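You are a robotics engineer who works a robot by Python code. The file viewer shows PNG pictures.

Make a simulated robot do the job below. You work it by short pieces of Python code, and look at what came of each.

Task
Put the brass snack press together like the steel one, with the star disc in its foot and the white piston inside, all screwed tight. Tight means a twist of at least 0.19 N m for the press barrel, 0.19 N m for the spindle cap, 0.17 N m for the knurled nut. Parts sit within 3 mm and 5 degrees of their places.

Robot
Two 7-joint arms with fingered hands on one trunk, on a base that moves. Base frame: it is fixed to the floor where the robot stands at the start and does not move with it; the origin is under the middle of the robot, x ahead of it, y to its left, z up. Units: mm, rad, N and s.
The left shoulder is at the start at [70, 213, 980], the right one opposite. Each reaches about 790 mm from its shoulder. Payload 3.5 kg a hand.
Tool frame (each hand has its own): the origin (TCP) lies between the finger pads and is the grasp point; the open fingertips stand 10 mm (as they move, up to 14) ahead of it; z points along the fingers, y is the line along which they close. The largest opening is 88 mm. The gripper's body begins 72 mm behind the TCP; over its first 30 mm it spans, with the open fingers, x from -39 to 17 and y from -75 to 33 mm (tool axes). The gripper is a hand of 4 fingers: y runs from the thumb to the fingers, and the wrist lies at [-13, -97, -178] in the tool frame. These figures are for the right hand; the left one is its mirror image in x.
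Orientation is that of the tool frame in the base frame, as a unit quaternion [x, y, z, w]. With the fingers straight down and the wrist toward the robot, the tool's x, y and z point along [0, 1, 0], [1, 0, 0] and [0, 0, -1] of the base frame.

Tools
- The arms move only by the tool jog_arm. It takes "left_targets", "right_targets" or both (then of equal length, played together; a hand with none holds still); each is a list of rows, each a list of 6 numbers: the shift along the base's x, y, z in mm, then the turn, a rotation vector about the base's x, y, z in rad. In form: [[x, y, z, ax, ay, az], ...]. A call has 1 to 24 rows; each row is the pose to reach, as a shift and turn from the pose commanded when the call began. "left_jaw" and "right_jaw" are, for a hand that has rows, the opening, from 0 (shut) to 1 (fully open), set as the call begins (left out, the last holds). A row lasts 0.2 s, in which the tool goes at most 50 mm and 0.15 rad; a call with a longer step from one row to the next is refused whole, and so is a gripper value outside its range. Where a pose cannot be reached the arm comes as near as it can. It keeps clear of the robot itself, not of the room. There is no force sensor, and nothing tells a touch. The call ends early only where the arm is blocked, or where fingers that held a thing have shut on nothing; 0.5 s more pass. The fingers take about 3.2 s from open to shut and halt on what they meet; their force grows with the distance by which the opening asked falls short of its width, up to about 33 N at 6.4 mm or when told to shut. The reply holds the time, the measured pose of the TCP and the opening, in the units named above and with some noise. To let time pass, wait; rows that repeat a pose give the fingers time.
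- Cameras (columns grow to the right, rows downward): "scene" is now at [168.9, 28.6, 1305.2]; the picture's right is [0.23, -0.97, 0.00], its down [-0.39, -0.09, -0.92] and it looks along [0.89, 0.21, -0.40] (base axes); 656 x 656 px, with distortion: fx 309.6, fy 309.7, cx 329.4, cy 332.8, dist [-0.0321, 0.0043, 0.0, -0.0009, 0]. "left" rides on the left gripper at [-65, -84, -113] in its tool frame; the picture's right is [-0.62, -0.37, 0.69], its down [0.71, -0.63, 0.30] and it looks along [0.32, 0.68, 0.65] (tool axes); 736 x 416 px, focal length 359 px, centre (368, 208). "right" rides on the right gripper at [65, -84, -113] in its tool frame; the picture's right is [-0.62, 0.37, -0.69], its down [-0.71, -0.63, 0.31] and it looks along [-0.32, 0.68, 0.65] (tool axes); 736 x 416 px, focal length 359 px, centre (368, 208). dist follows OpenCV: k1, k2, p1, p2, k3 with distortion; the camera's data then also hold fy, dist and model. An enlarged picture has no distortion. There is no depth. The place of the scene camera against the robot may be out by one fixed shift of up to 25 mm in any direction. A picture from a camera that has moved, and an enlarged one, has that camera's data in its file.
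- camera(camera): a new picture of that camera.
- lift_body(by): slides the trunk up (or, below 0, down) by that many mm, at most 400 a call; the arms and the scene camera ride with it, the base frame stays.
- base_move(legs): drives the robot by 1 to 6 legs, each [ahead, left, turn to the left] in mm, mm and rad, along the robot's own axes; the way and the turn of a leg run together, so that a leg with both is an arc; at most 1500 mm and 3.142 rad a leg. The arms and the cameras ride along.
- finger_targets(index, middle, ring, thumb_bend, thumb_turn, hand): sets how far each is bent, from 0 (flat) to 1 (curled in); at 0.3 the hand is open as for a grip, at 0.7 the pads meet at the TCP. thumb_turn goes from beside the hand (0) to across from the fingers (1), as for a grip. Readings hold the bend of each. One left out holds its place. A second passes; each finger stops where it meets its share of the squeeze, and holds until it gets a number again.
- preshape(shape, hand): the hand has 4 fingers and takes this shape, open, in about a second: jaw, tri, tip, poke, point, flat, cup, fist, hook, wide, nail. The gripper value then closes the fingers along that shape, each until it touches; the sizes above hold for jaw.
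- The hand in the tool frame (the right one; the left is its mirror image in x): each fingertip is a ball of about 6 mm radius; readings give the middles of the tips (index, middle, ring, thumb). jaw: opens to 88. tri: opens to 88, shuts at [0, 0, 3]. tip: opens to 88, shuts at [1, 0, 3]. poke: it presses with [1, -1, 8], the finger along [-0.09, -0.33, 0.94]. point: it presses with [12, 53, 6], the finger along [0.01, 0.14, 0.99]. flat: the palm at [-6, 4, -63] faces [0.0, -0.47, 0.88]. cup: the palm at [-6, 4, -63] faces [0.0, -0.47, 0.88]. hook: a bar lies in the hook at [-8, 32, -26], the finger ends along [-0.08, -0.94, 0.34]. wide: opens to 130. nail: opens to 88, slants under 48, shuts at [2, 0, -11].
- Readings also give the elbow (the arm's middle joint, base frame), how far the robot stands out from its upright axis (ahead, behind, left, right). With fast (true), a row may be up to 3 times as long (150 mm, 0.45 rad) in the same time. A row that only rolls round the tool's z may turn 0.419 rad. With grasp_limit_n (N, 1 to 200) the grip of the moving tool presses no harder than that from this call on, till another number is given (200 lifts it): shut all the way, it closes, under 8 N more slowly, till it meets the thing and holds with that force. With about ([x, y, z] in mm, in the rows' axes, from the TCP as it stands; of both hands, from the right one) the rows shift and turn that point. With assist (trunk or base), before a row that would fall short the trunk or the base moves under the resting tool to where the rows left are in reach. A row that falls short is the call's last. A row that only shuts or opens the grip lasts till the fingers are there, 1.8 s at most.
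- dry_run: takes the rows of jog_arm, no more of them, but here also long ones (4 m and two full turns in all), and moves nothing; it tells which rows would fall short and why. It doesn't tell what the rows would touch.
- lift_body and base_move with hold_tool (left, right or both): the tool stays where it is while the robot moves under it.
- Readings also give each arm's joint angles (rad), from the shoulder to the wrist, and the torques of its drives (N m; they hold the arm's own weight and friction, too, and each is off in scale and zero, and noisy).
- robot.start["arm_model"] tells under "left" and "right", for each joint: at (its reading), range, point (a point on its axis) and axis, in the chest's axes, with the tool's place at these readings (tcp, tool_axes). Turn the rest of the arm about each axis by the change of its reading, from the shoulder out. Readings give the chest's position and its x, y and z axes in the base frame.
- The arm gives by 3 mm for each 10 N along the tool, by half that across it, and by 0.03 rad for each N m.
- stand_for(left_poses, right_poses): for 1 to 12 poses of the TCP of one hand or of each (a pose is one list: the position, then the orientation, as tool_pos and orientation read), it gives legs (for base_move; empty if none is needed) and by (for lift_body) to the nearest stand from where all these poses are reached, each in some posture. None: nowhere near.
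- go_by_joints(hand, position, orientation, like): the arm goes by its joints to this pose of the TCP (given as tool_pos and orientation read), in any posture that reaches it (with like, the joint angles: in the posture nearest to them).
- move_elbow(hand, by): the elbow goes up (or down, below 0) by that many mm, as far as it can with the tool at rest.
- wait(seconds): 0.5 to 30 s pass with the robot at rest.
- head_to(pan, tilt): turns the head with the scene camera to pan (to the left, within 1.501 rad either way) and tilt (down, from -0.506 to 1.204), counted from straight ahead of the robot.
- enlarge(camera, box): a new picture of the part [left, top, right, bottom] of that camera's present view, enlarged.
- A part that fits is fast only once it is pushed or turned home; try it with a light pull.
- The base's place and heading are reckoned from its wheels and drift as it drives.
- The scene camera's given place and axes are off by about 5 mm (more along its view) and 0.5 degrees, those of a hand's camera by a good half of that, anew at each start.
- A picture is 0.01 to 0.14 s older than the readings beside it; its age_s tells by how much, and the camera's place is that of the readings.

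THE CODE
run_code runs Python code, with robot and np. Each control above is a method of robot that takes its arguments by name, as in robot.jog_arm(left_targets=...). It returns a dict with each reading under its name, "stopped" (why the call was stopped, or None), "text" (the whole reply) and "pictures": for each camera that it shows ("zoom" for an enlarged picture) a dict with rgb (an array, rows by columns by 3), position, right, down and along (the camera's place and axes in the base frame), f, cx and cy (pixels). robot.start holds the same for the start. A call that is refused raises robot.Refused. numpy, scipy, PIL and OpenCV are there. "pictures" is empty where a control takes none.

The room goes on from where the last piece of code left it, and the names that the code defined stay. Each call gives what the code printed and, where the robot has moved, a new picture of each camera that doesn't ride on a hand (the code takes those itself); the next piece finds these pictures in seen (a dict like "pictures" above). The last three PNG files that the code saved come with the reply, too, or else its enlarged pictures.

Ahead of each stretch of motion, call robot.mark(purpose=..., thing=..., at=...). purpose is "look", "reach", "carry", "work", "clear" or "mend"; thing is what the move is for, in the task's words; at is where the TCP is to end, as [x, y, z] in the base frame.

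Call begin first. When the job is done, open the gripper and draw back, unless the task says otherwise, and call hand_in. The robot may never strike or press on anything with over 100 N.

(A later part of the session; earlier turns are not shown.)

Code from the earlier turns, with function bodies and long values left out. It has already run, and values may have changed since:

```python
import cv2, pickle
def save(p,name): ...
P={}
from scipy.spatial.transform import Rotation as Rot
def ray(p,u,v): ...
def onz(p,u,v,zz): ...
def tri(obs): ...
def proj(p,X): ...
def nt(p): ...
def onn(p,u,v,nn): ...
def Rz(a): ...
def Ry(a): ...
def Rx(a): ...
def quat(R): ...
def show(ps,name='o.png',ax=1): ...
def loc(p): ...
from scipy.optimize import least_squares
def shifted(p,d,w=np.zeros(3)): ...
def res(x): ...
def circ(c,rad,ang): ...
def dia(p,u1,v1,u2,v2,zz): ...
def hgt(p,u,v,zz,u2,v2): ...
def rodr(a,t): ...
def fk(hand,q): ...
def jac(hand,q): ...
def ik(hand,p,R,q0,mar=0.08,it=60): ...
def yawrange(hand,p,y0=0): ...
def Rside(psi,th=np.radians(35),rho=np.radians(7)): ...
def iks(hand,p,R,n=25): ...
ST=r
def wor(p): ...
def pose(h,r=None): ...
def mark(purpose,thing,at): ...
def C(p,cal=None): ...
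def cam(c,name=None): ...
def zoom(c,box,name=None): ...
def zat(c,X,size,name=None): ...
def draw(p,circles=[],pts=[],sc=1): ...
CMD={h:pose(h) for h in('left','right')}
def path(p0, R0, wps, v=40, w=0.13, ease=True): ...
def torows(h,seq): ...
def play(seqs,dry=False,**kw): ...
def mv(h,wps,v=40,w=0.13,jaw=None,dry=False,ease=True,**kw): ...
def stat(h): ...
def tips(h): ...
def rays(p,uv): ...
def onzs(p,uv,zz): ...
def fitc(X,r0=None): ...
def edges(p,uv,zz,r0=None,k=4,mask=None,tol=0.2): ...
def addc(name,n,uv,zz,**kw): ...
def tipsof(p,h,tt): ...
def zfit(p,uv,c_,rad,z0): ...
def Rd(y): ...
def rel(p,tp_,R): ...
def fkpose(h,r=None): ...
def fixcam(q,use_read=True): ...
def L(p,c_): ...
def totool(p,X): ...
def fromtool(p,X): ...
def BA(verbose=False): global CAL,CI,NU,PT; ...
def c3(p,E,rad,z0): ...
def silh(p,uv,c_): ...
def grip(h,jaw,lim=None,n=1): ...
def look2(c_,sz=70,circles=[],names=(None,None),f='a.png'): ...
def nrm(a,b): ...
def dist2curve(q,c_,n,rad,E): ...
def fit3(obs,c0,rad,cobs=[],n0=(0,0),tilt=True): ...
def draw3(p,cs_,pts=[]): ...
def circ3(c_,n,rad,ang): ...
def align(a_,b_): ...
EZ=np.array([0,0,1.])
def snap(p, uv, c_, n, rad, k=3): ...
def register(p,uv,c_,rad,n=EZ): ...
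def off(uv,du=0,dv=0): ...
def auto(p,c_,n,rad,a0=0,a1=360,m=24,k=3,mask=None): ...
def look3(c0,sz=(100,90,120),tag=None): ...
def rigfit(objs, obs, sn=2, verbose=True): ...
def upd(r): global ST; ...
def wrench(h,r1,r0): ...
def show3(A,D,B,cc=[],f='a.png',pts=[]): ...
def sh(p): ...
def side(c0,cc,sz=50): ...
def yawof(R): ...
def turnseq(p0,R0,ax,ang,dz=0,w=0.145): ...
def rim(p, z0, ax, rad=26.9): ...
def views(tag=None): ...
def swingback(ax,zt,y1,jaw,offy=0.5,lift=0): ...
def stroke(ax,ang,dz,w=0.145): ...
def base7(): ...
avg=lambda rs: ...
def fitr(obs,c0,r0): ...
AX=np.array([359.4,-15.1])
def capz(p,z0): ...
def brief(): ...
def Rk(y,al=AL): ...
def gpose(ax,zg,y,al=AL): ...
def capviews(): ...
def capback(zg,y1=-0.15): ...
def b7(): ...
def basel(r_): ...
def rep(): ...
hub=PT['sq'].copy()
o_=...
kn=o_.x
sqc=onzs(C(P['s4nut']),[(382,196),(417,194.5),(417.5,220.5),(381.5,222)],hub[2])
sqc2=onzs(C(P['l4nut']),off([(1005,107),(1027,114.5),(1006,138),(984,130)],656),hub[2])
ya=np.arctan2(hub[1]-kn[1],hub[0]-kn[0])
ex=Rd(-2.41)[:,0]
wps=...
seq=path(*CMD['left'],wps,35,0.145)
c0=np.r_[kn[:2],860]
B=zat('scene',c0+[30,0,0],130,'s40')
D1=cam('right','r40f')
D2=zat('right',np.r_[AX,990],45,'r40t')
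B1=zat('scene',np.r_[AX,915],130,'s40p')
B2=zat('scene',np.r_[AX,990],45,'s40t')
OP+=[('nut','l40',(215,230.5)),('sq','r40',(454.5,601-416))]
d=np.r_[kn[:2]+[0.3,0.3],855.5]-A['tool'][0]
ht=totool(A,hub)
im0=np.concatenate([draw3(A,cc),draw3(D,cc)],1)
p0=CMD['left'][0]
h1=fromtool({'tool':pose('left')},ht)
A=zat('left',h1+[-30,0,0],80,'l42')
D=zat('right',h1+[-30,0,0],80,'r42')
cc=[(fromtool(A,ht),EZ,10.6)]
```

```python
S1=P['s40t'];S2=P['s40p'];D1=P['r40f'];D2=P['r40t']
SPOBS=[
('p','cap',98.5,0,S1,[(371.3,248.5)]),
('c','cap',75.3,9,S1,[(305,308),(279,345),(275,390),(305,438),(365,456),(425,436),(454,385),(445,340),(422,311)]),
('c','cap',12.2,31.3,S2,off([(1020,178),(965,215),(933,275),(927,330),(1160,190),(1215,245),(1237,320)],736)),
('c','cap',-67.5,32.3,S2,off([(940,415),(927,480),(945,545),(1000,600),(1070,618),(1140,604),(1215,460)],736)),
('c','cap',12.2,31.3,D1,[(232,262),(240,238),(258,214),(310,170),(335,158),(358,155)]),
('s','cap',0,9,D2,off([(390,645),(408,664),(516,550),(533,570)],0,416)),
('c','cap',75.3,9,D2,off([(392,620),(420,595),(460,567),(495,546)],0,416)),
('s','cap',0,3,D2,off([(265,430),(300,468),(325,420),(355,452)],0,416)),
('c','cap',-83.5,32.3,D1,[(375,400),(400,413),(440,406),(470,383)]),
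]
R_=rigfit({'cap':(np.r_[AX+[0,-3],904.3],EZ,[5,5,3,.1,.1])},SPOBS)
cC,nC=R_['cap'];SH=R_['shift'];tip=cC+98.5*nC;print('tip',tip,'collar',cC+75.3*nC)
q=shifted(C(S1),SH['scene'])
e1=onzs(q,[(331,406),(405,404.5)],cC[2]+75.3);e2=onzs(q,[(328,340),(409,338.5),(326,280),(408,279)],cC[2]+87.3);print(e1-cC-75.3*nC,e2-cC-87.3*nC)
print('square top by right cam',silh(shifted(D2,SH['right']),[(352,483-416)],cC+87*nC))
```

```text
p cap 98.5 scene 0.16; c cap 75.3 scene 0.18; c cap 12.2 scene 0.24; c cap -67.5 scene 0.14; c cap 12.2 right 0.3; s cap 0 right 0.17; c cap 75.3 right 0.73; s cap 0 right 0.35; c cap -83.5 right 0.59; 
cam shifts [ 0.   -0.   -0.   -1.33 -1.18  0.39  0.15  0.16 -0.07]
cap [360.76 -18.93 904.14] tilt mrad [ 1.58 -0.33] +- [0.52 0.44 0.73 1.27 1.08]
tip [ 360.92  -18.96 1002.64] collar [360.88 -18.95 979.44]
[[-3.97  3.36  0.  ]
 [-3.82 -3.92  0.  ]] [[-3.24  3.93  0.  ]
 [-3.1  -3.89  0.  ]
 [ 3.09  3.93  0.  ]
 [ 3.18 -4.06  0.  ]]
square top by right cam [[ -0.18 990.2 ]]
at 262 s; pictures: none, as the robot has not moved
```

```python
FRZ={'right':shifted(D2,SH['right']),'scene':shifted(S1,SH['scene'])}
ht2=ht+[0,0,2.0]
Rcr=Rd(-1.529)@Rx(-0.032);print(Rcr@ht2)
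tp=tip+[0,0,13.6+7]-Rcr@ht2
p0=CMD['left'][0]
wps=[([535,88,925],Rd(0.0)),([450,95,1000],Rd(-0.7)),(tp+[18,30,14],Rd(-1.35)),(tp+[2,4,8],Rcr,15),(tp,None,6)]
mv('left',wps,v=30,w=0.12,dry=True)
mv('left',wps,v=30,w=0.12);stat('left')
h1=fromtool({'tool':pose('left')},ht2)
def crankviews(h1,tag):
    A=zat('left',h1+[0,25,-5],80,'l'+tag);A1=zat('left',h1+[0,0,-15],45,'l'+tag+'b');B=zat('scene',h1+[0,30,-5],100,'s'+tag);B1=zat('scene',h1+[0,0,-12],45,'s'+tag+'b');D=zoom('right',[40,0,260,124],'r'+tag)
    return A,A1,B,B1,D
A,A1,B,B1,D=crankviews(h1,'43');cc=[(fromtool(A,ht2),EZ,10.6),(cC+75.3*nC,EZ,9)]
show3(A,A1,B,cc,pts=[tip]);show([draw3(sh(B1),[]),draw3(sh(D),[])],'b.png')
```

```text
[  1.12 -62.99 -10.32]
every row is in reach
left fingertips at the last pose, as now bent (base frame): [[793.0, 580.0, 1031.0], [805.0, 589.0, 1031.0], [806.0, 610.0, 1089.0], [786.0, 603.0, 1031.0]]
left t 265.8 p [ 359.73   44.12 1032.7 ] err [-0.07  0.09 -0.86] rot err mrad [ 3.87  4.61 -0.66] w 12.9 bend [0.65, 0.66, 1.0, 0.64, 1.0]
   tips [[-6.6, 11.9, 3.0], [8.6, 11.6, 2.8], [21.1, -4.2, -55.0], [0.5, -10.0, 0.1]] q [2.351, 0.752, 1.115, 2.211, 0.56, -0.469, -1.333] tau [7.93, -1.83, 4.29, -3.34, -1.11, 0.13, -0.01]
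at 266 s; pictures: scene, a.png, b.png
```

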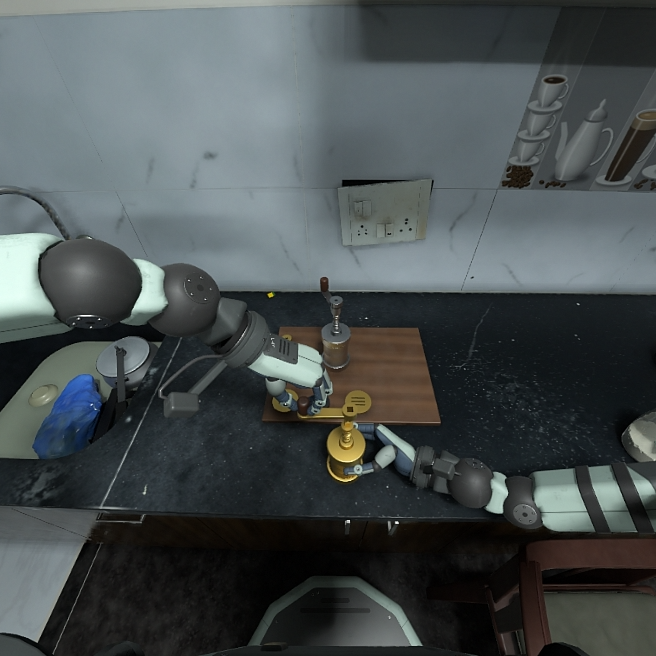

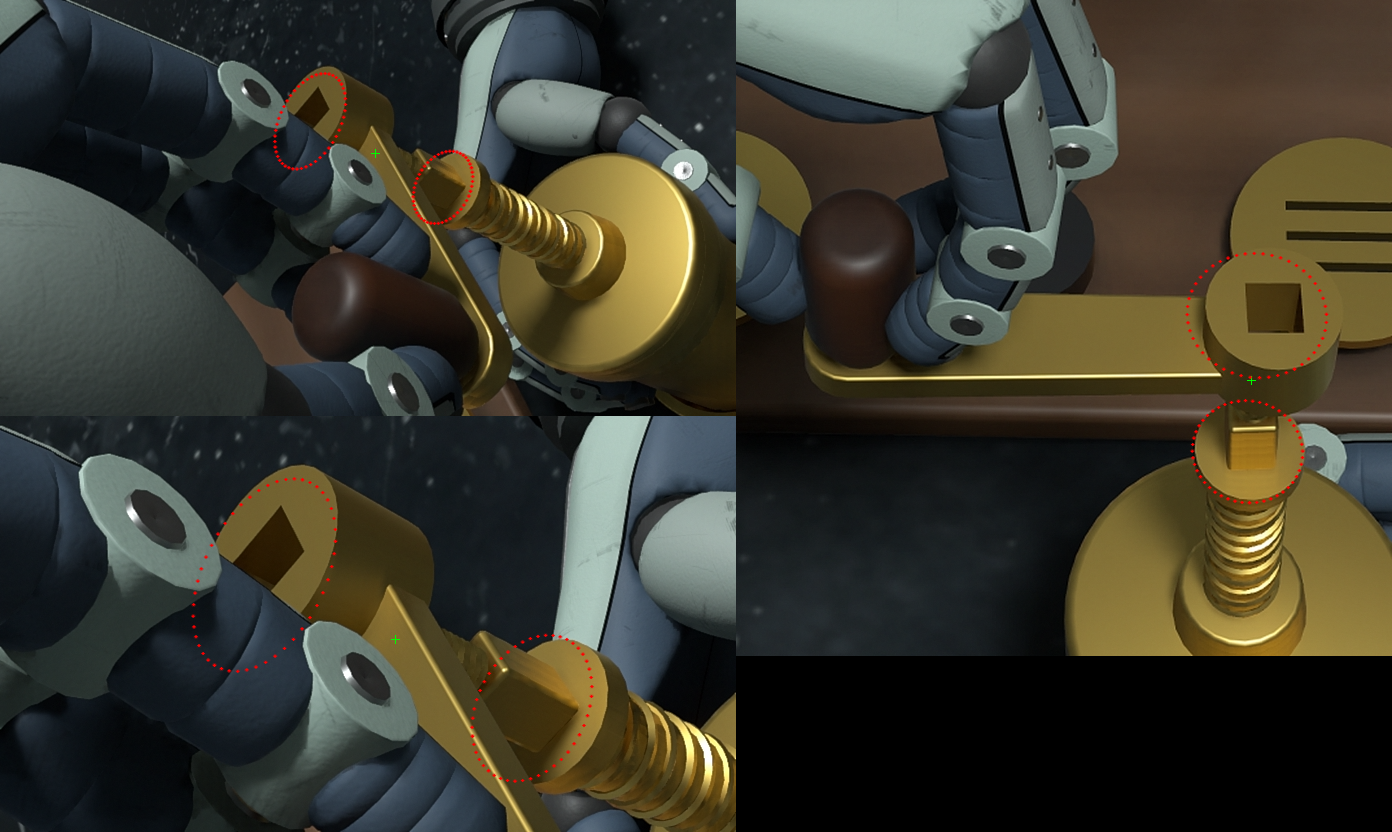

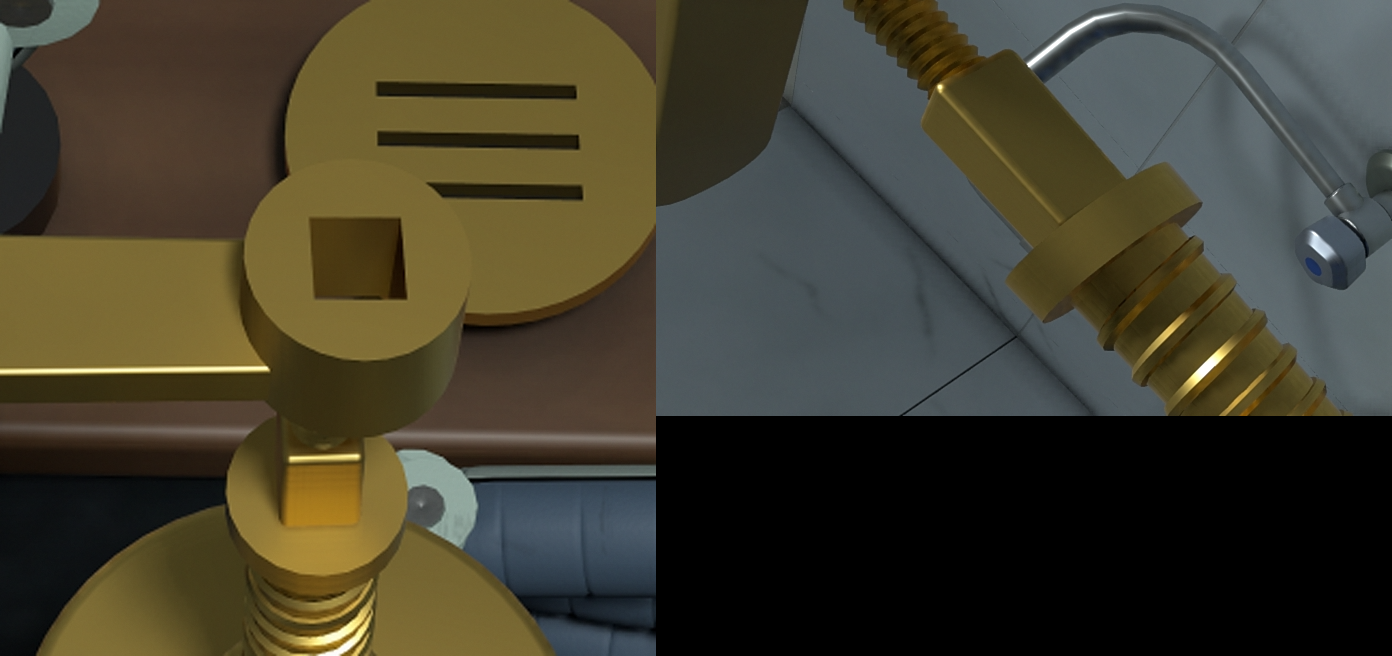

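```python
def fit6(objs,obs,par={},verbose=True,camsig=(.9,.5,.3)):
    # objs: name->(c,R,sig6); obs: (kind,name,geom(par),picture,uv); kinds: c circle(centre,r) s side(centre,r) l line(point,dir) k corners(list)
    names=list(objs);cams=['left','right','scene'];pk=list(par)
    O=[(k,nm,g,C(p),np.array(uv_,float)) for k,nm,g,p,uv_ in obs]
    sg=np.concatenate([objs[k][2] for k in names]+[np.repeat(camsig,3)]+[[par[k][1] for k in pk]]);n6=6*len(names)
    def st(x):return {k:(objs[k][0]+x[6*i:6*i+3],Rot.from_rotvec(x[6*i+3:6*i+6]).as_matrix()@objs[k][1]) for i,k in enumerate(names)},{k:par[k][0]+x[n6+9+i] for i,k in enumerate(pk)}
    def f(x,rep=False):
        ps,pv=st(x);out=[x/sg]
        for kind,nm,g,q,E in O:
            c_,R=ps[nm];j=n6+3*cams.index(q['cam']);q=dict(q,position=q['position']+x[j:j+3]);G_=g(pv) if callable(g) else g
            if kind=='c':e_=dist2curve(q,c_+R@np.array(G_[0],float),R[:,2],G_[1],E)
            elif kind in'sl':
                m=np.cross(rays(q,E),R[:,2] if kind=='s' else R@np.array(G_[1],float));m/=np.linalg.norm(m,axis=1)[:,None];e_=m@(c_+R@np.array(G_[0],float)-q['position'])
                if kind=='s':e_=np.abs(e_)-G_[1]
            else:
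                X=c_+np.array(G_,float)@R.T;U=proj(q,X);i_=np.linalg.norm(E[:,None]-U[None],axis=2).argmin(1);e_=((E-U[i_])*((c_-q['position'])@q['along'])/q['f']).ravel()
            if rep:print(kind,nm,q['cam'],round(np.sqrt((e_**2).mean()),2),end='; ')
            out.append(e_/0.15)
        return np.concatenate(out)
    o_=least_squares(f,np.zeros(len(sg)),loss='soft_l1',x_scale=np.minimum(sg,1));x=o_.x;sd=np.sqrt(np.diag(np.linalg.inv(o_.jac.T@o_.jac)));ps,pv=st(x)
    if verbose:f(x,True);print();print('shifts',x[n6:n6+9],{k:round(v,2) for k,v in pv.items()})
    for i,k in enumerate(names):
        c_,R=ps[k];print(k,c_,'tilt',R[:2,2]*1e3,'yaw',round(np.arctan2(R[1,0],R[0,0]),3),'+-',sd[6*i:6*i+6]*[1,1,1,1e3,1e3,1e3])
    ps['shift']=dict(zip(cams,x[n6:n6+9].reshape(3,3)));ps['par']=pv;return ps
CP={'hw':(7.3,.5),'za':(-7.8,1),'zb':(-13.8,.5),'L':(63.4,1),'rk':(8.3,.3),'re':(8,.5),'h':(4.25,.1)}
holes=lambda p:[(a_*p['h'],b_*p['h'],0) for a_ in(1,-1) for b_ in(1,-1)]
hubT=((0,0,0),10.6);hubB=lambda p:((0,0,p['zb']),10.6);EX=(1,0,0)
farT=lambda p:((0,-p['hw'],p['za']),EX);farB=lambda p:((0,-p['hw'],p['zb']),EX);nearB=lambda p:((0,p['hw'],p['zb']),EX)
knob=lambda p:((p['L'],0,0),p['rk']);endB=lambda p:((p['L'],0,p['zb']),p['re']);colT=((0,0,75.3),9);capT=((0,0,12.2),31.3)
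Bs,B1s,Ds=sh(B),sh(B1),sh(D)
R6=fit6({'cap':(cC,align(EZ,nC),[.3,.3,.3,.002,.002,.01]),'crk':(fromtool(A,ht2)+[1,-2.5,0],Rz(np.pi/2),[5,5,5,.1,.1,.1])},[
('k','crk',holes,B1s,[(309,217),(401,218),(407,299),(315,298)]),
('c','crk',hubT,B1s,[(244,255),(280,185),(355,159),(440,196),(470,265),(440,330),(365,360),(285,333)]),
('c','crk',hubB,B1s,[(290,418),(350,436),(410,420),(450,375)]),
('l','crk',farT,B1s,[(10,236),(235,240)]),('l','crk',nearB,B1s,[(10,403),(265,400)]),('l','crk',nearB,Bs,off([(850,397),(1000,395)],736)),
('s','crk',knob,Bs,off([(801,250),(806,320),(915,250)],736)),
('k','crk',holes,A1,off([(280,505),(304,550)],0,416)),
('c','crk',hubT,A1,off([(230,520),(260,482),(300,465),(330,487),(337,530),(320,590)],0,416)),
('c','crk',hubB,A1,off([(420,524),(433,555),(431,590)],0,416)),
('l','crk',nearB,A1,off([(445,638),(500,742),(540,818)],0,416)),
('s','crk',knob,A,[(370,262),(440,289),(335,360)]),
('c','crk',endB,A,[(512,355),(505,385),(480,405)]),
('l','crk',farB,Ds,off([(805,20),(781,110)],656)),('c','crk',endB,Ds,off([(762,158),(720,190),(670,205)],656)),
('c','cap',colT,A1,off([(560,642),(590,650),(607,690),(595,745),(565,778)],0,416)),
('c','cap',capT,A,[(520,205),(560,168),(620,153),(500,265),(530,340)]),
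('c','cap',colT,B1s,[(228,490),(250,548),(315,574),(380,553),(407,495),(255,432)]),
],CP)
cH,RH=R6['crk'];ax0=R6['cap'][0]+R6['cap'][1][:,2]*98.5;print('hub top',cH-ax0,'bottom',cH+RH[:,2]*R6['par']['zb']-ax0)
```

```text
k crk scene 0.05; c crk scene 0.21; c crk scene 0.29; l crk scene 0.19; l crk scene 0.13; l crk scene 0.24; s crk scene 0.14; k crk left 0.2; c crk left 0.14; c crk left 0.3; l crk left 0.44; s crk left 0.45; c crk left 0.3; l crk right 0.08; c crk right 0.26; c cap left 0.17; c cap left 0.82; c cap scene 0.18; 
shifts [ 0.66  0.49  2.38 -0.   -0.13  2.24 -0.36  0.77 -0.01] {'hw': np.float64(6.78), 'za': np.float64(-7.69), 'zb': np.float64(-13.71), 'L': np.float64(62.68), 'rk': np.float64(8.29), 're': np.float64(8.68), 'h': np.float64(4.26)}
cap [360.98 -19.82 903.6 ] tilt [ 3.58 15.65] yaw -0.0 +- [ 0.31  0.79  0.71  2.89  2.13 10.  ]
crk [ 361.17  -21.03 1023.57] tilt [ 21.94 -32.96] yaw 1.588 +- [0.33 0.78 0.68 6.06 9.25 3.82]
hub top [-0.16 -2.75 21.49] bottom [-0.46 -2.3   7.78]
at 266 s; pictures: none, as the robot has not moved
```

```python
def model_pts(c_,R,p):
    t=np.linspace(0,2*np.pi,40,endpoint=False);cs_=lambda x,z,r_:np.c_[x+r_*np.cos(t),r_*np.sin(t),np.full(40,z)];xs=np.linspace(9,p['L']-4,20)
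    ln=lambda y,z:np.c_[xs,np.full(20,y),np.full(20,z)]
    X=np.vstack([cs_(0,0,10.6),cs_(0,p['zb'],10.6),cs_(p['L'],p['zb'],p['re']),cs_(p['L'],17,p['rk']),cs_(p['L'],-2,p['rk']),ln(p['hw'],p['zb']),ln(-p['hw'],p['zb']),ln(-p['hw'],p['za']),ln(p['hw'],p['za']),holes(p)]);return c_+X@R.T
def drawm(p,X,sc=1):
    im=cv2.resize(np.clip(p['rgb'].astype(float)**0.75*4.2,0,255).astype(np.uint8),None,fx=sc,fy=sc,interpolation=cv2.INTER_CUBIC)
    for u,v in (proj(C(p),X)+.5)*sc-.5:
        if abs(u)<5e3 and abs(v)<5e3: cv2.circle(im,(int(round(u*8)),int(round(v*8))),8,(255,0,0),-1,cv2.LINE_AA,3)
    return im
nearT=lambda p:((0,p['hw'],p['za']),EX)
R5=fit6({'crk':(hub,Rz(np.pi+0.06),[3,3,3,1e-4,1e-4,.1])},[
('k','crk',holes,P['s4nut'],[(382,196),(417,194.5),(417.5,220.5),(381.5,222)]),
('c','crk',hubT,P['s4nut'],[(355,210),(375,183),(402,177),(432,187),(445,210),(400,240)]),
('c','crk',endB,P['s4nut'],[(375,473),(400,481),(428,472)]),('c','crk',endB,P['s40'],off([(1032,556),(1063,567),(1096,556)],736)),
('l','crk',farT,P['s4nut'],[(372,270),(370,325)]),('l','crk',nearB,P['s4nut'],[(434,285),(435,350)]),
('s','crk',knob,P['s4nut'],[(355,390),(433,390)]),
('s','crk',knob,P['r11nut'],off([(305,640),(416,640),(305,720),(414,720)],0,416)),
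('c','crk',hubT,P['r11nut'],off([(448,632),(480,620),(520,616),(560,620),(571,628),(540,640),(490,644)],0,416)),
('c','crk',hubB,P['r11nut'],off([(540,724),(560,718)],0,416)),('l','crk',nearB,P['r11nut'],off([(520,729),(400,814)],0,416)),('c','crk',endB,P['r11nut'],off([(315,822),(350,826),(380,823)],0,416)),
('c','crk',hubT,P['l40'],[(290,80),(318,66),(337,85),(335,118),(320,142)]),('c','crk',hubB,P['l40'],[(362,93),(369,110)]),
('l','crk',farT,P['l40'],[(325,163),(370,238)]),('l','crk',nearB,P['l40'],[(385,143),(480,277)]),('c','crk',endB,P['l40'],[(502,318),(495,345),(472,358)]),('s','crk',knob,P['l40'],[(400,247),(440,257),(385,336),(420,345)]),
('c','crk',hubT,P['r40'],off([(409,627),(430,600),(470,575),(500,568),(490,591),(450,619)],0,416)),('s','crk',knob,P['r40'],off([(275,722),(308,780),(360,675),(388,730)],0,416)),('l','crk',nearB,P['r40'],off([(495,680),(425,800)],0,416)),
],{'hw':(7.3,2),'za':(-7.8,2),'zb':(-13.8,2),'L':(63.4,3),'rk':(8.3,1),'re':(8,2),'h':(4.25,.3)},camsig=(1.5,1.5,1))
pv=R5['par'];X=model_pts(*R5['crk'],pv);X6=model_pts(cH,RH,R6['par'])
A2=zat('left',h1+[0,58,0],42,'l43k');B2=zat('scene',h1+[0,58,3],45,'s43k')
show([np.concatenate([drawm(shifted(P['l40'],R5['shift']['left']),X),drawm(shifted(P['r11nut'],R5['shift']['right']),X)],1),np.concatenate([drawm(shifted(A,R6['shift']['left']),X6),drawm(shifted(A2,R6['shift']['left']),X6)],1)],'a.png',0)
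show([drawm(shifted(sh(B2),R6['shift']['scene']),X6),drawm(shifted(Ds,R6['shift']['right']),X6)],'b.png')
```

```text
k crk scene 0.08; c crk scene 0.25; c crk scene 0.32; c crk scene 0.21; l crk scene 0.1; l crk scene 0.22; s crk scene 0.05; s crk right 0.1; c crk right 0.22; c crk right 0.2; l crk right 0.13; c crk right 0.11; c crk left 0.46; c crk left 0.76; l crk left 0.18; l crk left 0.09; c crk left 0.45; s crk left 0.48; c crk right 0.34; s crk right 0.1; l crk right 0.41; 
shifts [ 0.75 -0.07 -0.3  -0.37 -1.06 -0.3  -0.26  0.4   0.4 ] {'hw': np.float64(7.2), 'za': np.float64(-8.37), 'zb': np.float64(-14.1), 'L': np.float64(62.65), 'rk': np.float64(8.54), 're': np.float64(8.89), 'h': np.float64(4.23)}
crk [668.43  76.28 844.53] tilt [ 0. -0.] yaw -3.088 +- [1.11 0.82 1.04 0.1  0.1  1.85]
at 266 s; pictures: a.png, b.png
```

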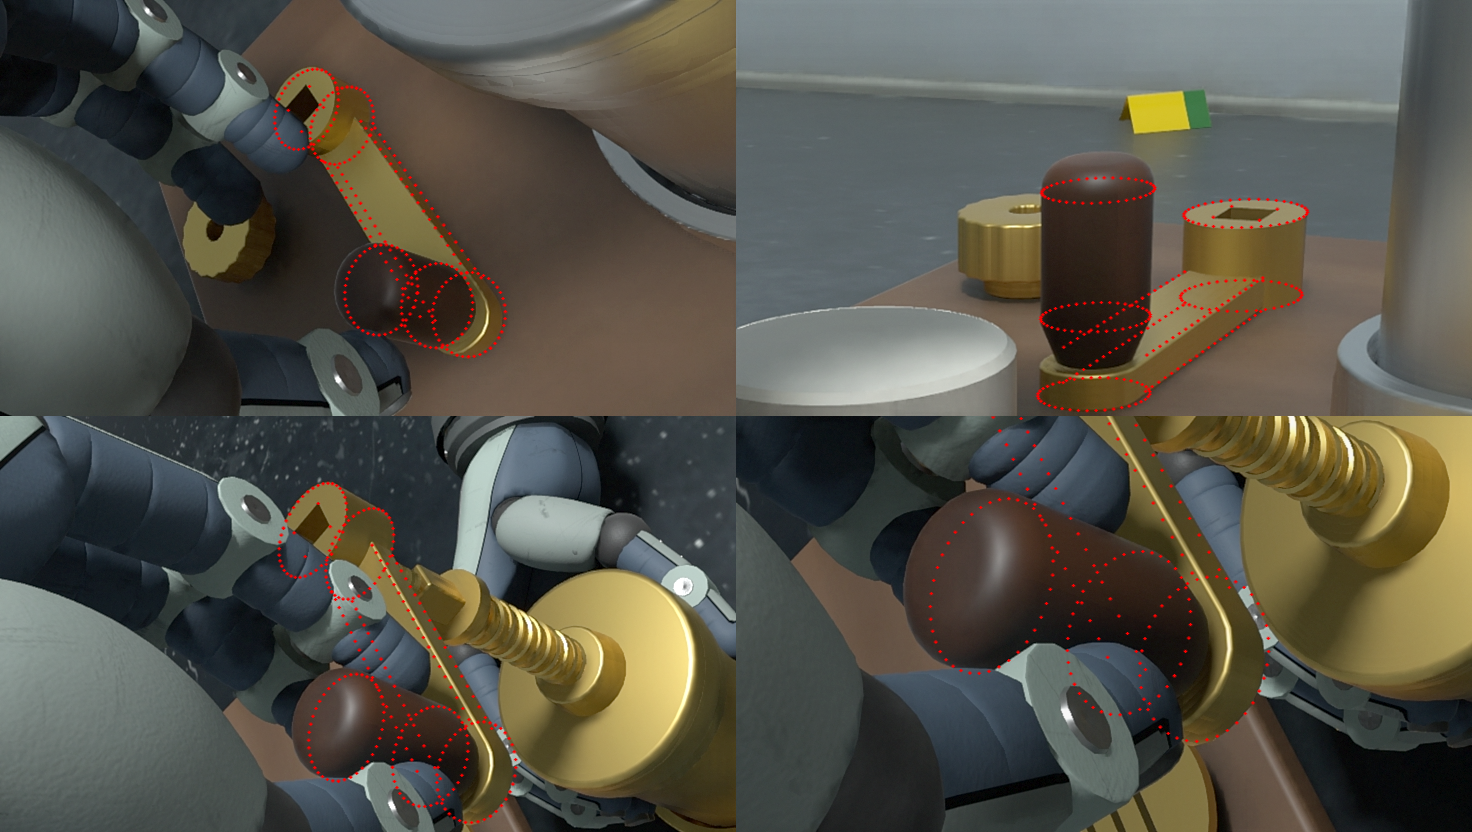

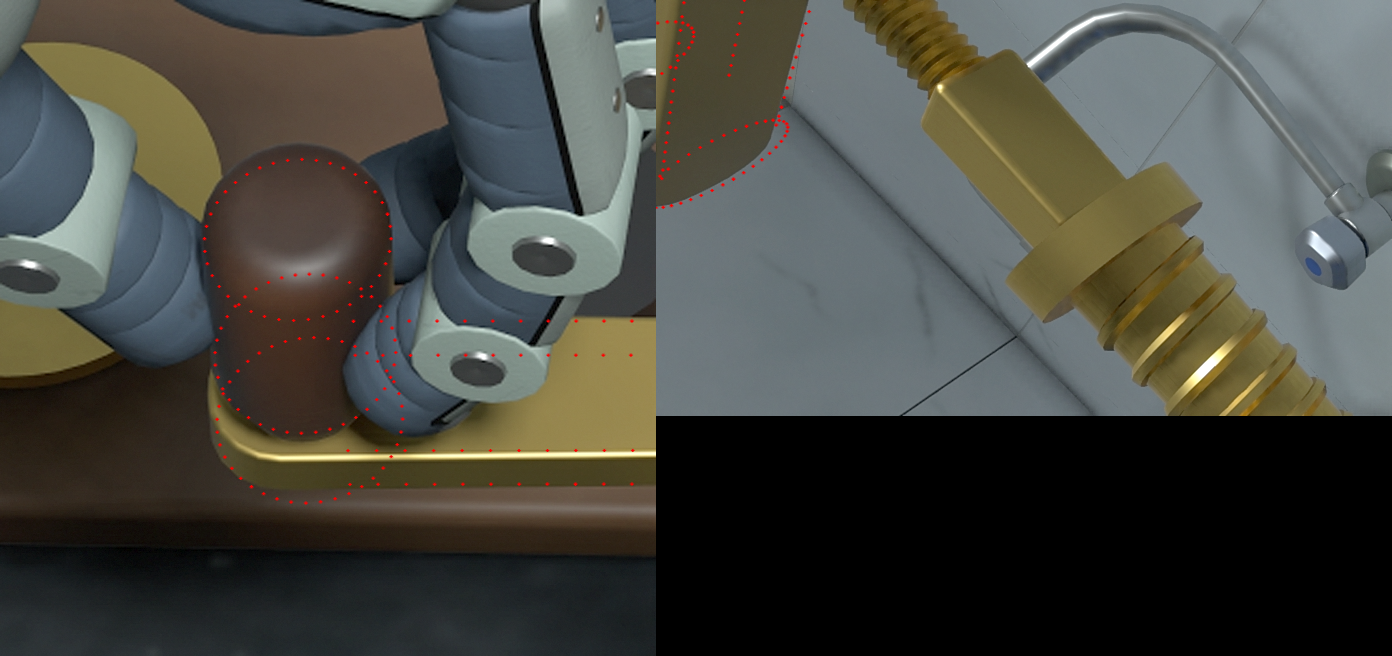

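```python
CP={'hw':(7.15,.1),'za':(-8.3,.3),'zb':(-13.9,.15),'L':(62.6,.3),'rk':(8.45,.1),'Le':(64.3,.4),'h':(4.25,.05),'zc':(74.8,.7),'hs':(3.9,.1),'zs':(86.8,.7)}
endB=lambda p:((p['Le'],0,p['zb']),p['hw']);colT=lambda p:((0,0,p['zc']),9);sqB=lambda p:[(a_*(p['hs']-.2),b_*(p['hs']-.2),p['zc']) for a_ in(1,-1) for b_ in(1,-1)]
B2s=sh(B2)
CAPOB=[('k','cap',[(0,0,98.3)],sh(S1),[(371.3,248.5)]),('c','cap',colT,sh(S1),SPOBS[1][5]),('k','cap',sqB,sh(S1),[(331,406),(405,404.5)]),
('c','cap',capT,sh(S2),SPOBS[2][5]),('c','cap',capT,sh(D1),SPOBS[4][5]),
('s','cap',((0,0,0),9),sh(D2),SPOBS[5][5]),('c','cap',colT,sh(D2),SPOBS[6][5])]
R6=fit6({'cap':(cC,align(EZ,nC)@Rz(.018),[.3,.3,.3,.0005,.0005,.01]),'crk':(cH,RH,[5,5,5,.1,.1,.1])},CAPOB+[
('k','crk',holes,B1s,[(309,217),(401,218),(407,299),(315,298)]),
('c','crk',hubT,B1s,[(244,255),(280,185),(355,159),(440,196),(470,265),(440,330),(365,360),(285,333)]),
('c','crk',hubB,B1s,[(290,418),(350,436),(410,420),(450,375)]),
('l','crk',farT,B1s,[(10,236),(235,240)]),('l','crk',nearB,B1s,[(10,403),(265,400)]),('l','crk',nearB,B2s,[(300,488),(640,485)]),('l','crk',farT,B2s,[(620,317)]),
('s','crk',knob,B2s,[(202,230),(213,340),(392,235)]),
('k','crk',holes,A1,off([(280,505),(304,550)],0,416)),
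('c','crk',hubT,A1,off([(230,520),(260,482),(300,465),(330,487),(337,530),(320,590)],0,416)),
('c','crk',hubB,A1,off([(420,524),(433,555),(431,590)],0,416)),
('l','crk',nearB,A1,off([(445,638),(500,742),(540,818)],0,416)),('l','crk',nearB,A2,off([(1170,480),(1235,585)],736,416)),
('s','crk',knob,A2,off([(1010,494),(1075,520),(1140,548),(955,663)],736,416)),
('c','crk',endB,A2,off([(1255,700),(1225,735),(1195,744)],736,416)),
('l','crk',farB,Ds,off([(805,20),(781,110)],656)),('c','crk',endB,Ds,off([(720,190),(670,205)],656)),
('c','cap',colT,A1,off([(560,642),(590,650),(607,690),(595,745),(565,778)],0,416)),('k','cap',sqB,A1,off([(577,708)],0,416)),
('c','cap',colT,B1s,[(228,490),(250,548),(315,574),(380,553),(407,495),(255,432)]),
],CP)
cH,RH=R6['crk'];ax0=R6['cap'][0]+R6['cap'][1][:,2]*98.3;print('hub top',cH-ax0,'bottom',cH+RH[:,2]*R6['par']['zb']-ax0)
```

```text
k cap scene 0.14; c cap scene 0.27; k cap scene 0.13; c cap scene 0.14; c cap right 0.13; s cap right 0.07; c cap right 0.61; k crk scene 0.08; c crk scene 0.26; c crk scene 0.28; l crk scene 0.28; l crk scene 0.19; l crk scene 0.08; l crk scene 0.19; s crk scene 0.14; k crk left 0.29; c crk left 0.21; c crk left 0.56; l crk left 0.47; l crk left 0.46; s crk left 0.15; c crk left 0.21; l crk right 0.12; c crk right 1.08; c cap left 0.39; k cap left 0.56; c cap scene 0.39; 
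shifts [ 0.59  0.86  2.74 -0.26 -0.81 -0.17 -0.17  0.13  0.06] {'hw': np.float64(7.09), 'za': np.float64(-8.23), 'zb': np.float64(-13.98), 'L': np.float64(62.43), 'rk': np.float64(8.38), 'Le': np.float64(64.65), 'h': np.float64(4.25), 'zc': np.float64(74.55), 'hs': np.float64(3.89), 'zs': np.float64(86.8)}
cap [360.98 -18.96 904.04] tilt [ 1.66 -0.29] yaw 0.02 +- [0.26 0.22 0.26 0.47 0.48 9.59]
crk [ 361.64  -21.69 1023.16] tilt [ -3.94 -16.13] yaw 1.583 +- [0.29 0.24 0.37 5.56 7.14 3.36]
hub top [ 0.5  -2.7  20.82] bottom [ 0.56 -2.48  6.84]
at 266 s; pictures: none, as the robot has not moved
```

```python
def correct(cobj,dR,dp,h='left',**kw):
    # turn by dR about the object's point and shift it by dp
    p0,R0=CMD[h];return (cobj+dR@(p0-cobj)+dp,dR@R0)
free0=ST
dR=Rz(0.005)@align(nrm(.004,-.02),EZ)
p1,R1=correct(cH,dR,np.array([-0.3,2.7,-3.5]))
mv('left',[(p1,R1,2.5),(p1+[0,0,-11.5],None,3)],ease=False);stat('left');print(wrench('left',ST,free0))
h1=ax0+[0,0,6];A,A1,B,B1,D=crankviews(h1,'44')
pv=dict(R6['par'],re=7.1);X6=model_pts(h1,Rz(np.pi/2+.018),pv)
show([drawm(A1,X6),drawm(sh(D),X6)],'a.png');show([drawm(sh(B1),X6),drawm(sh(B),X6)],'b.png')
```

```text
left t 268.4 p [ 360.03   45.93 1017.9 ] err [ 0.9  -0.99  0.67] rot err mrad [ 0.96  0.22 -3.63] w 12.9 bend [0.65, 0.66, 1.0, 0.64, 1.0]
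   tips [[-6.6, 11.9, 3.0], [8.6, 11.6, 2.8], [21.1, -4.2, -55.0], [0.5, -10.0, 0.1]] q [2.318, 0.777, 1.089, 2.238, 0.536, -0.417, -1.368] tau [8.45, -1.42, 4.29, -3.19, -1.05, -0.08, -0.01]
[-0.95  1.85  1.53 -0.05 -0.02 -0.01]
at 268 s; pictures: scene, a.png, b.png
```

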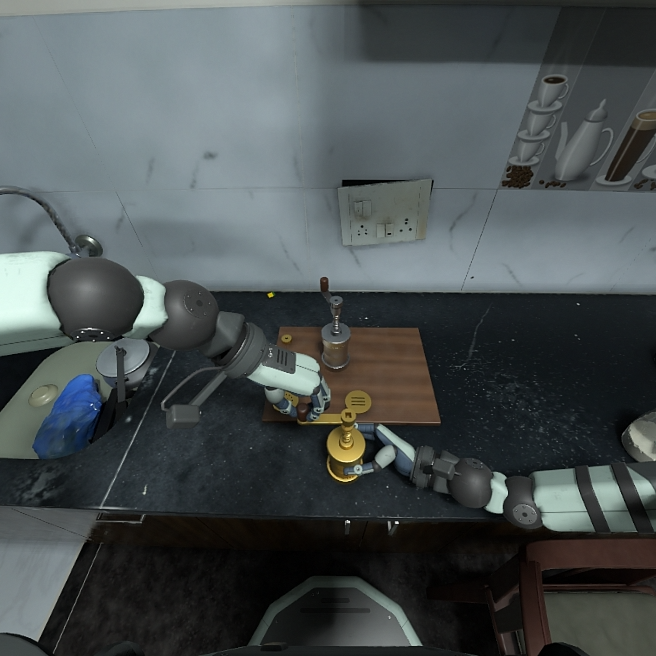

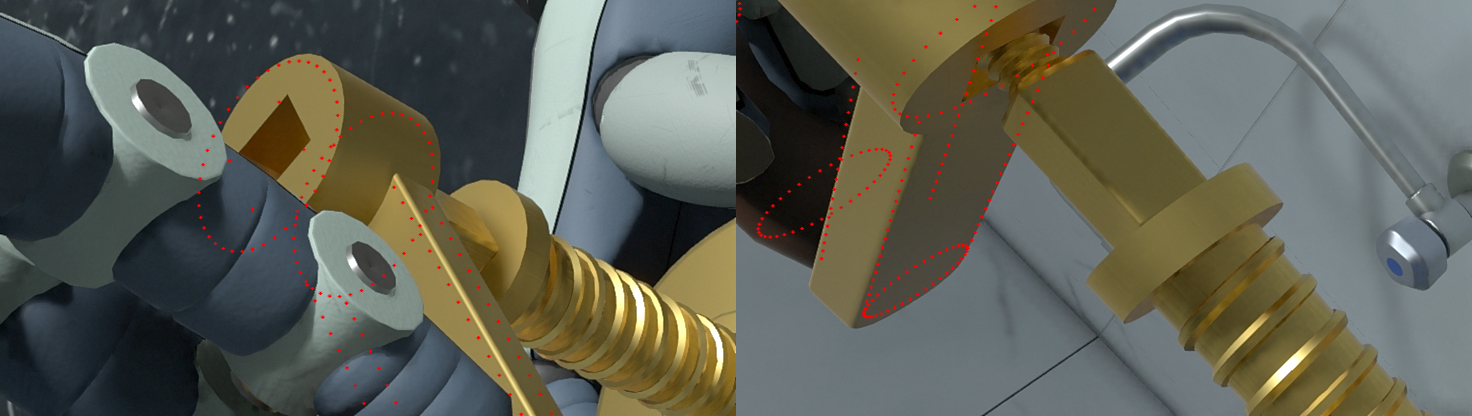

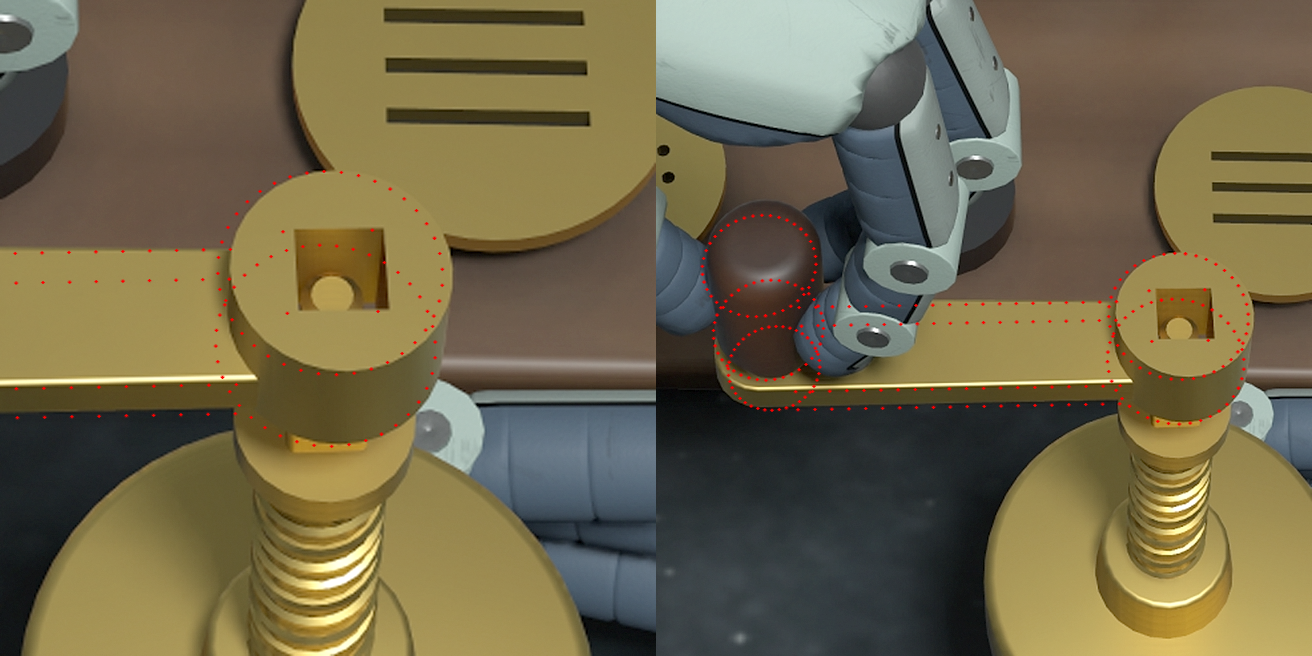

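```python
Bs,B1s,Ds=sh(B),sh(B1),sh(D)
holesB=lambda p:[(a_*p['h'],b_*p['h'],p['zb']) for a_ in(1,-1) for b_ in(1,-1)]
R6=fit6({'cap':(cC,align(EZ,nC)@Rz(.018),[.3,.3,.3,.0005,.0005,.01]),'crk':(h1,Rz(np.pi/2+.018),[5,5,5,.1,.1,.1])},CAPOB+[
('k','crk',holes,B1s,[(294,229),(383,229),(389,309),(298,310)]),('k','cap',[(0,0,98.3)],B1s,[(332.5,294)]),
('c','crk',hubT,B1s,[(229,270),(265,197),(338,171),(420,203),(452,275),(420,343),(345,371),(265,340)]),
('c','crk',hubB,B1s,[(290,433),(340,442),(400,426),(438,380)]),
('l','crk',farT,B1s,[(10,248),(225,251)]),('l','crk',nearB,B1s,[(10,413),(235,410)]),('l','crk',nearB,Bs,off([(790,403)],656)),
('s','crk',knob,Bs,off([(708,265),(716,340),(821,255)],656)),
('c','cap',colT,B1s,[(235,440),(262,482),(325,501),(385,480),(412,440)]),
('c','crk',hubB,Ds,off([(905,105),(935,65),(985,22),(901,125),(1113,8)],736)),('s','crk',((0,0,0),10.6),Ds,off([(790,8),(850,75),(895,123)],736)),
('l','crk',nearB,Ds,off([(917,140),(857,322)],736)),('l','crk',nearT,Ds,off([(856,90),(812,280)],736)),('l','crk',farB,Ds,off([(1022,145),(970,250)],736)),
('k','crk',holesB,Ds,off([(963,98),(1063,16)],736)),
('s','cap',((0,0,0),9),Ds,off([(1092,284),(1120,316),(1255,168),(1278,196)],736)),
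],CP)
cH,RH=R6['crk'];ax0=R6['cap'][0]+R6['cap'][1][:,2]*98.3;print('hub top',cH-ax0,'bottom',cH+RH[:,2]*R6['par']['zb']-ax0)
```

```text
k cap scene 0.16; c cap scene 0.35; k cap scene 0.17; c cap scene 0.16; c cap right 0.13; s cap right 0.08; c cap right 0.64; k crk scene 0.09; k cap scene 0.54; c crk scene 0.12; c crk scene 0.52; l crk scene 0.11; l crk scene 0.36; l crk scene 0.04; s crk scene 0.05; c cap scene 0.22; c crk right 0.32; s crk right 0.62; l crk right 0.16; l crk right 0.04; l crk right 0.16; k crk right 0.4; s cap right 0.16; 
shifts [-0.    0.   -0.   -0.27 -1.    0.02 -0.11  0.21 -0.04] {'hw': np.float64(7.11), 'za': np.float64(-8.38), 'zb': np.float64(-14.51), 'L': np.float64(63.11), 'rk': np.float64(8.41), 'Le': np.float64(64.3), 'h': np.float64(4.24), 'zc': np.float64(74.6), 'hs': np.float64(3.94), 'zs': np.float64(86.8)}
cap [361.01 -18.93 904.17] tilt [ 1.68 -0.4 ] yaw 0.019 +- [0.27 0.24 0.25 0.48 0.49 9.62]
crk [ 361.39  -19.8  1007.93] tilt [ 32.21 -24.71] yaw 1.575 +- [0.29 0.25 0.37 2.09 8.56 3.2 ]
hub top [ 0.22 -0.82  5.46] bottom [-0.25 -0.46 -9.04]
at 268 s; pictures: none, as the robot has not moved
```

```python
mark("work","crank",CMD['left'][0]+[0,0,-16])
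free0=ST
dR=Rz(0.014)@align(nrm(.024,-.02),EZ)
p1,R1=correct(cH-7*RH[:,2],dR,np.array([0,0.7,-0.5]))
mv('left',[(p1,R1,1.2),(p1+[0,0,-7],None,1.8)],ease=False);stat('left');print(wrench('left',ST,free0))
h1=ax0+[0,0,-2];A,A1,B,B1,D=crankviews(h1,'45')
X6=model_pts(h1,Rz(np.pi/2+.018),pv)
show([np.concatenate([drawm(A1,X6[:0]),drawm(sh(D),X6)],0),drawm(sh(B1),X6)],'a.png')
```

```text
left t 269.8 p [ 357.99   47.56 1009.3 ] err [ 0.16 -0.33  0.95] rot err mrad [ 0.58  3.19 -0.1 ] w 12.9 bend [0.66, 0.67, 1.0, 0.65, 1.0]
   tips [[-7.5, 10.7, 2.8], [8.3, 9.9, 3.5], [21.1, -4.2, -55.0], [1.3, -11.9, 1.6]] q [2.304, 0.806, 1.073, 2.278, 0.52, -0.353, -1.384] tau [8.05, -1.4, 4.15, -2.9, -1.02, 0.03, -0.04]
[-0.05 -0.58 -1.32 -0.05 -0.1   0.04]
at 270 s; pictures: scene, a.png
```

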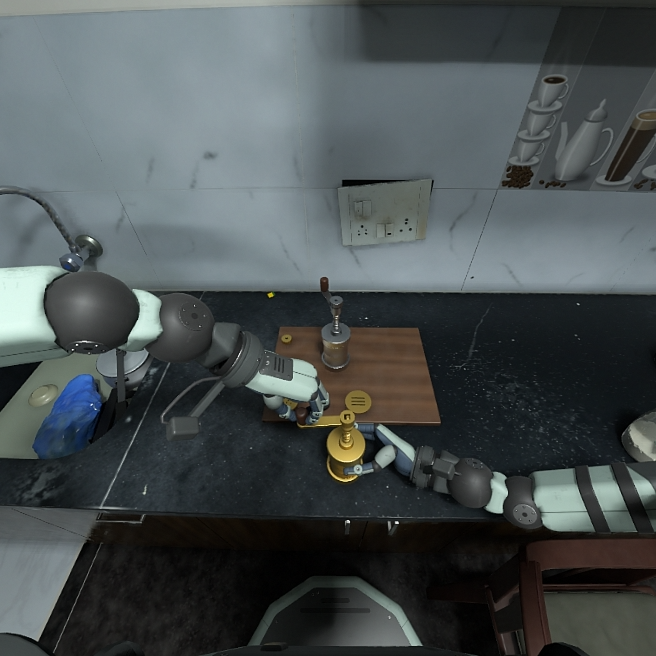

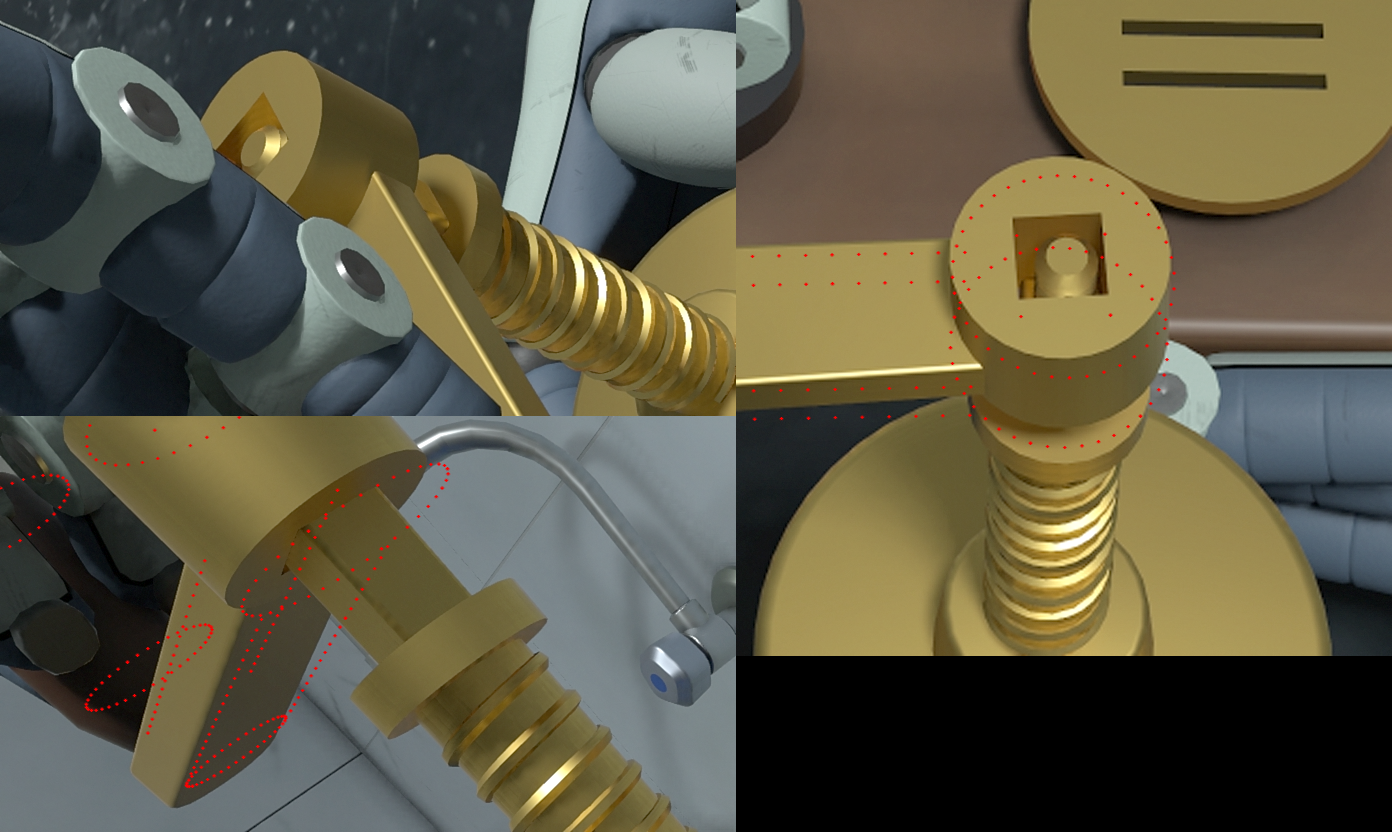

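```python
Bs,B1s,Ds=sh(B),sh(B1),sh(D)
CP['rh']=(10.65,.2);CP['zb']=(-14.2,.3);hubT=lambda p:((0,0,0),p['rh']);hubB=lambda p:((0,0,p['zb']),p['rh'])
R6=fit6({'cap':(cC,align(EZ,nC)@Rz(.018),[.5,.5,.3,.0005,.0005,.01]),'crk':(h1+[0,0,3],Rz(np.pi/2+.03),[5,5,5,.1,.1,.1])},[
('k','crk',holes,B1s,off([(1012,218),(1102,213),(1109,294),(1019,299)],736)),('k','cap',[(0,0,98.3)],B1s,off([(1067,256)],736)),
('c','crk',hubT,B1s,off([(950,255),(985,183),(1057,156),(1138,188),(1171,258),(1140,327),(1062,358),(985,328)],736)),
('c','crk',hubB,B1s,off([(1010,417),(1062,428),(1120,412),(1160,365)],736)),
('l','crk',farT,B1s,off([(745,246),(945,239)],736)),('l','crk',nearB,B1s,off([(745,410),(960,396)],736)),
('c','cap',colT,B1s,off([(995,441),(1058,463),(1120,442),(1147,402)],736)),
('c','crk',hubB,Ds,off([(226,590),(245,555),(300,503),(360,463),(405,450),(427,460),(405,500)],0,416)),('s','crk',hubT,Ds,off([(85,463),(150,527),(215,592),(400,422)],0,416)),
('l','crk',nearB,Ds,off([(241,612),(177,800)],0,416)),('l','crk',nearT,Ds,off([(183,570),(133,765)],0,416)),('l','crk',farB,Ds,off([(328,622),(277,732)],0,416)),
('k','crk',holesB,Ds,off([(281,575)],0,416)),
('s','cap',((0,0,0),9),Ds,off([(356,700),(384,732),(519,584),(542,612)],0,416)),('c','cap',colT,Ds,off([(356,686),(400,643),(450,605),(500,581)],0,416)),
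],CP)
cH,RH=R6['crk'];ax0=R6['cap'][0]+R6['cap'][1][:,2]*98.3;print('hub top',cH-ax0,'bottom',cH+RH[:,2]*R6['par']['zb']-ax0)
```

```text
k crk scene 0.06; k cap scene 0.05; c crk scene 0.07; c crk scene 0.07; l crk scene 0.14; l crk scene 0.25; c cap scene 0.16; c crk right 0.09; s crk right 0.1; l crk right 0.14; l crk right 0.05; l crk right 0.13; k crk right 0.13; s cap right 0.13; c cap right 0.13; 
shifts [-0.   -0.    0.    0.41 -0.24  1.24 -0.47  0.15 -0.13] {'hw': np.float64(7.09), 'za': np.float64(-8.48), 'zb': np.float64(-14.21), 'L': np.float64(62.6), 'rk': np.float64(8.45), 'Le': np.float64(64.3), 'h': np.float64(4.26), 'zc': np.float64(74.18), 'hs': np.float64(3.9), 'zs': np.float64(86.8), 'rh': np.float64(10.5)}
cap [361.36 -19.09 904.09] tilt [ 1.61 -0.35] yaw 0.018 +- [ 0.49  0.29  0.3   0.5   0.5  10.  ]
crk [ 361.01  -18.48 1003.41] tilt [-10.74  29.52] yaw 1.604 +- [0.49 0.29 0.44 2.42 5.56 3.74]
hub top [-0.51  0.65  1.02] bottom [ -0.36   0.23 -13.19]
at 270 s; pictures: none, as the robot has not moved
```

```python
dR=Rz(-0.008)@align(nrm(-.01,0),EZ)
p1,R1=correct(cH-12*RH[:,2],dR,np.array([0.5,-0.7,-0.5]))
mv('left',[(p1,R1,1.2),(p1+[0,0,-2.5],None,1.3)],ease=False);stat('left');print(wrench('left',ST,free0))
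h1=ax0+[0,0,-5];A,A1,B,B1,D=crankviews(h1,'46')
SH=R6['shift'];FRZ={k:shifted(FRZ[k],SH[k]) for k in FRZ};pv=dict(R6['par'],re=7.1);cC=R6['cap'][0]
X6=model_pts(h1,Rz(np.pi/2+.018),pv)
show([np.concatenate([drawm(A1,X6[:0]),drawm(sh(D),X6)],0),drawm(sh(B1),X6)],'a.png')
```

```text
left t 270.8 p [ 360.21   46.41 1006.9 ] err [ 1.19 -0.8   1.52] rot err mrad [-0.75  3.56 -0.72] w 12.9 bend [0.66, 0.67, 1.0, 0.65, 1.0]
   tips [[-7.5, 10.7, 2.8], [8.3, 9.9, 3.5], [21.1, -4.2, -55.0], [1.3, -11.9, 1.6]] q [2.292, 0.796, 1.068, 2.264, 0.513, -0.361, -1.395] tau [8.33, -1.92, 4.23, -2.64, -1.19, 0.08, -0.05]
[-0.36 -2.09 -1.81  0.04 -0.17  0.07]
at 271 s; pictures: scene, a.png
```

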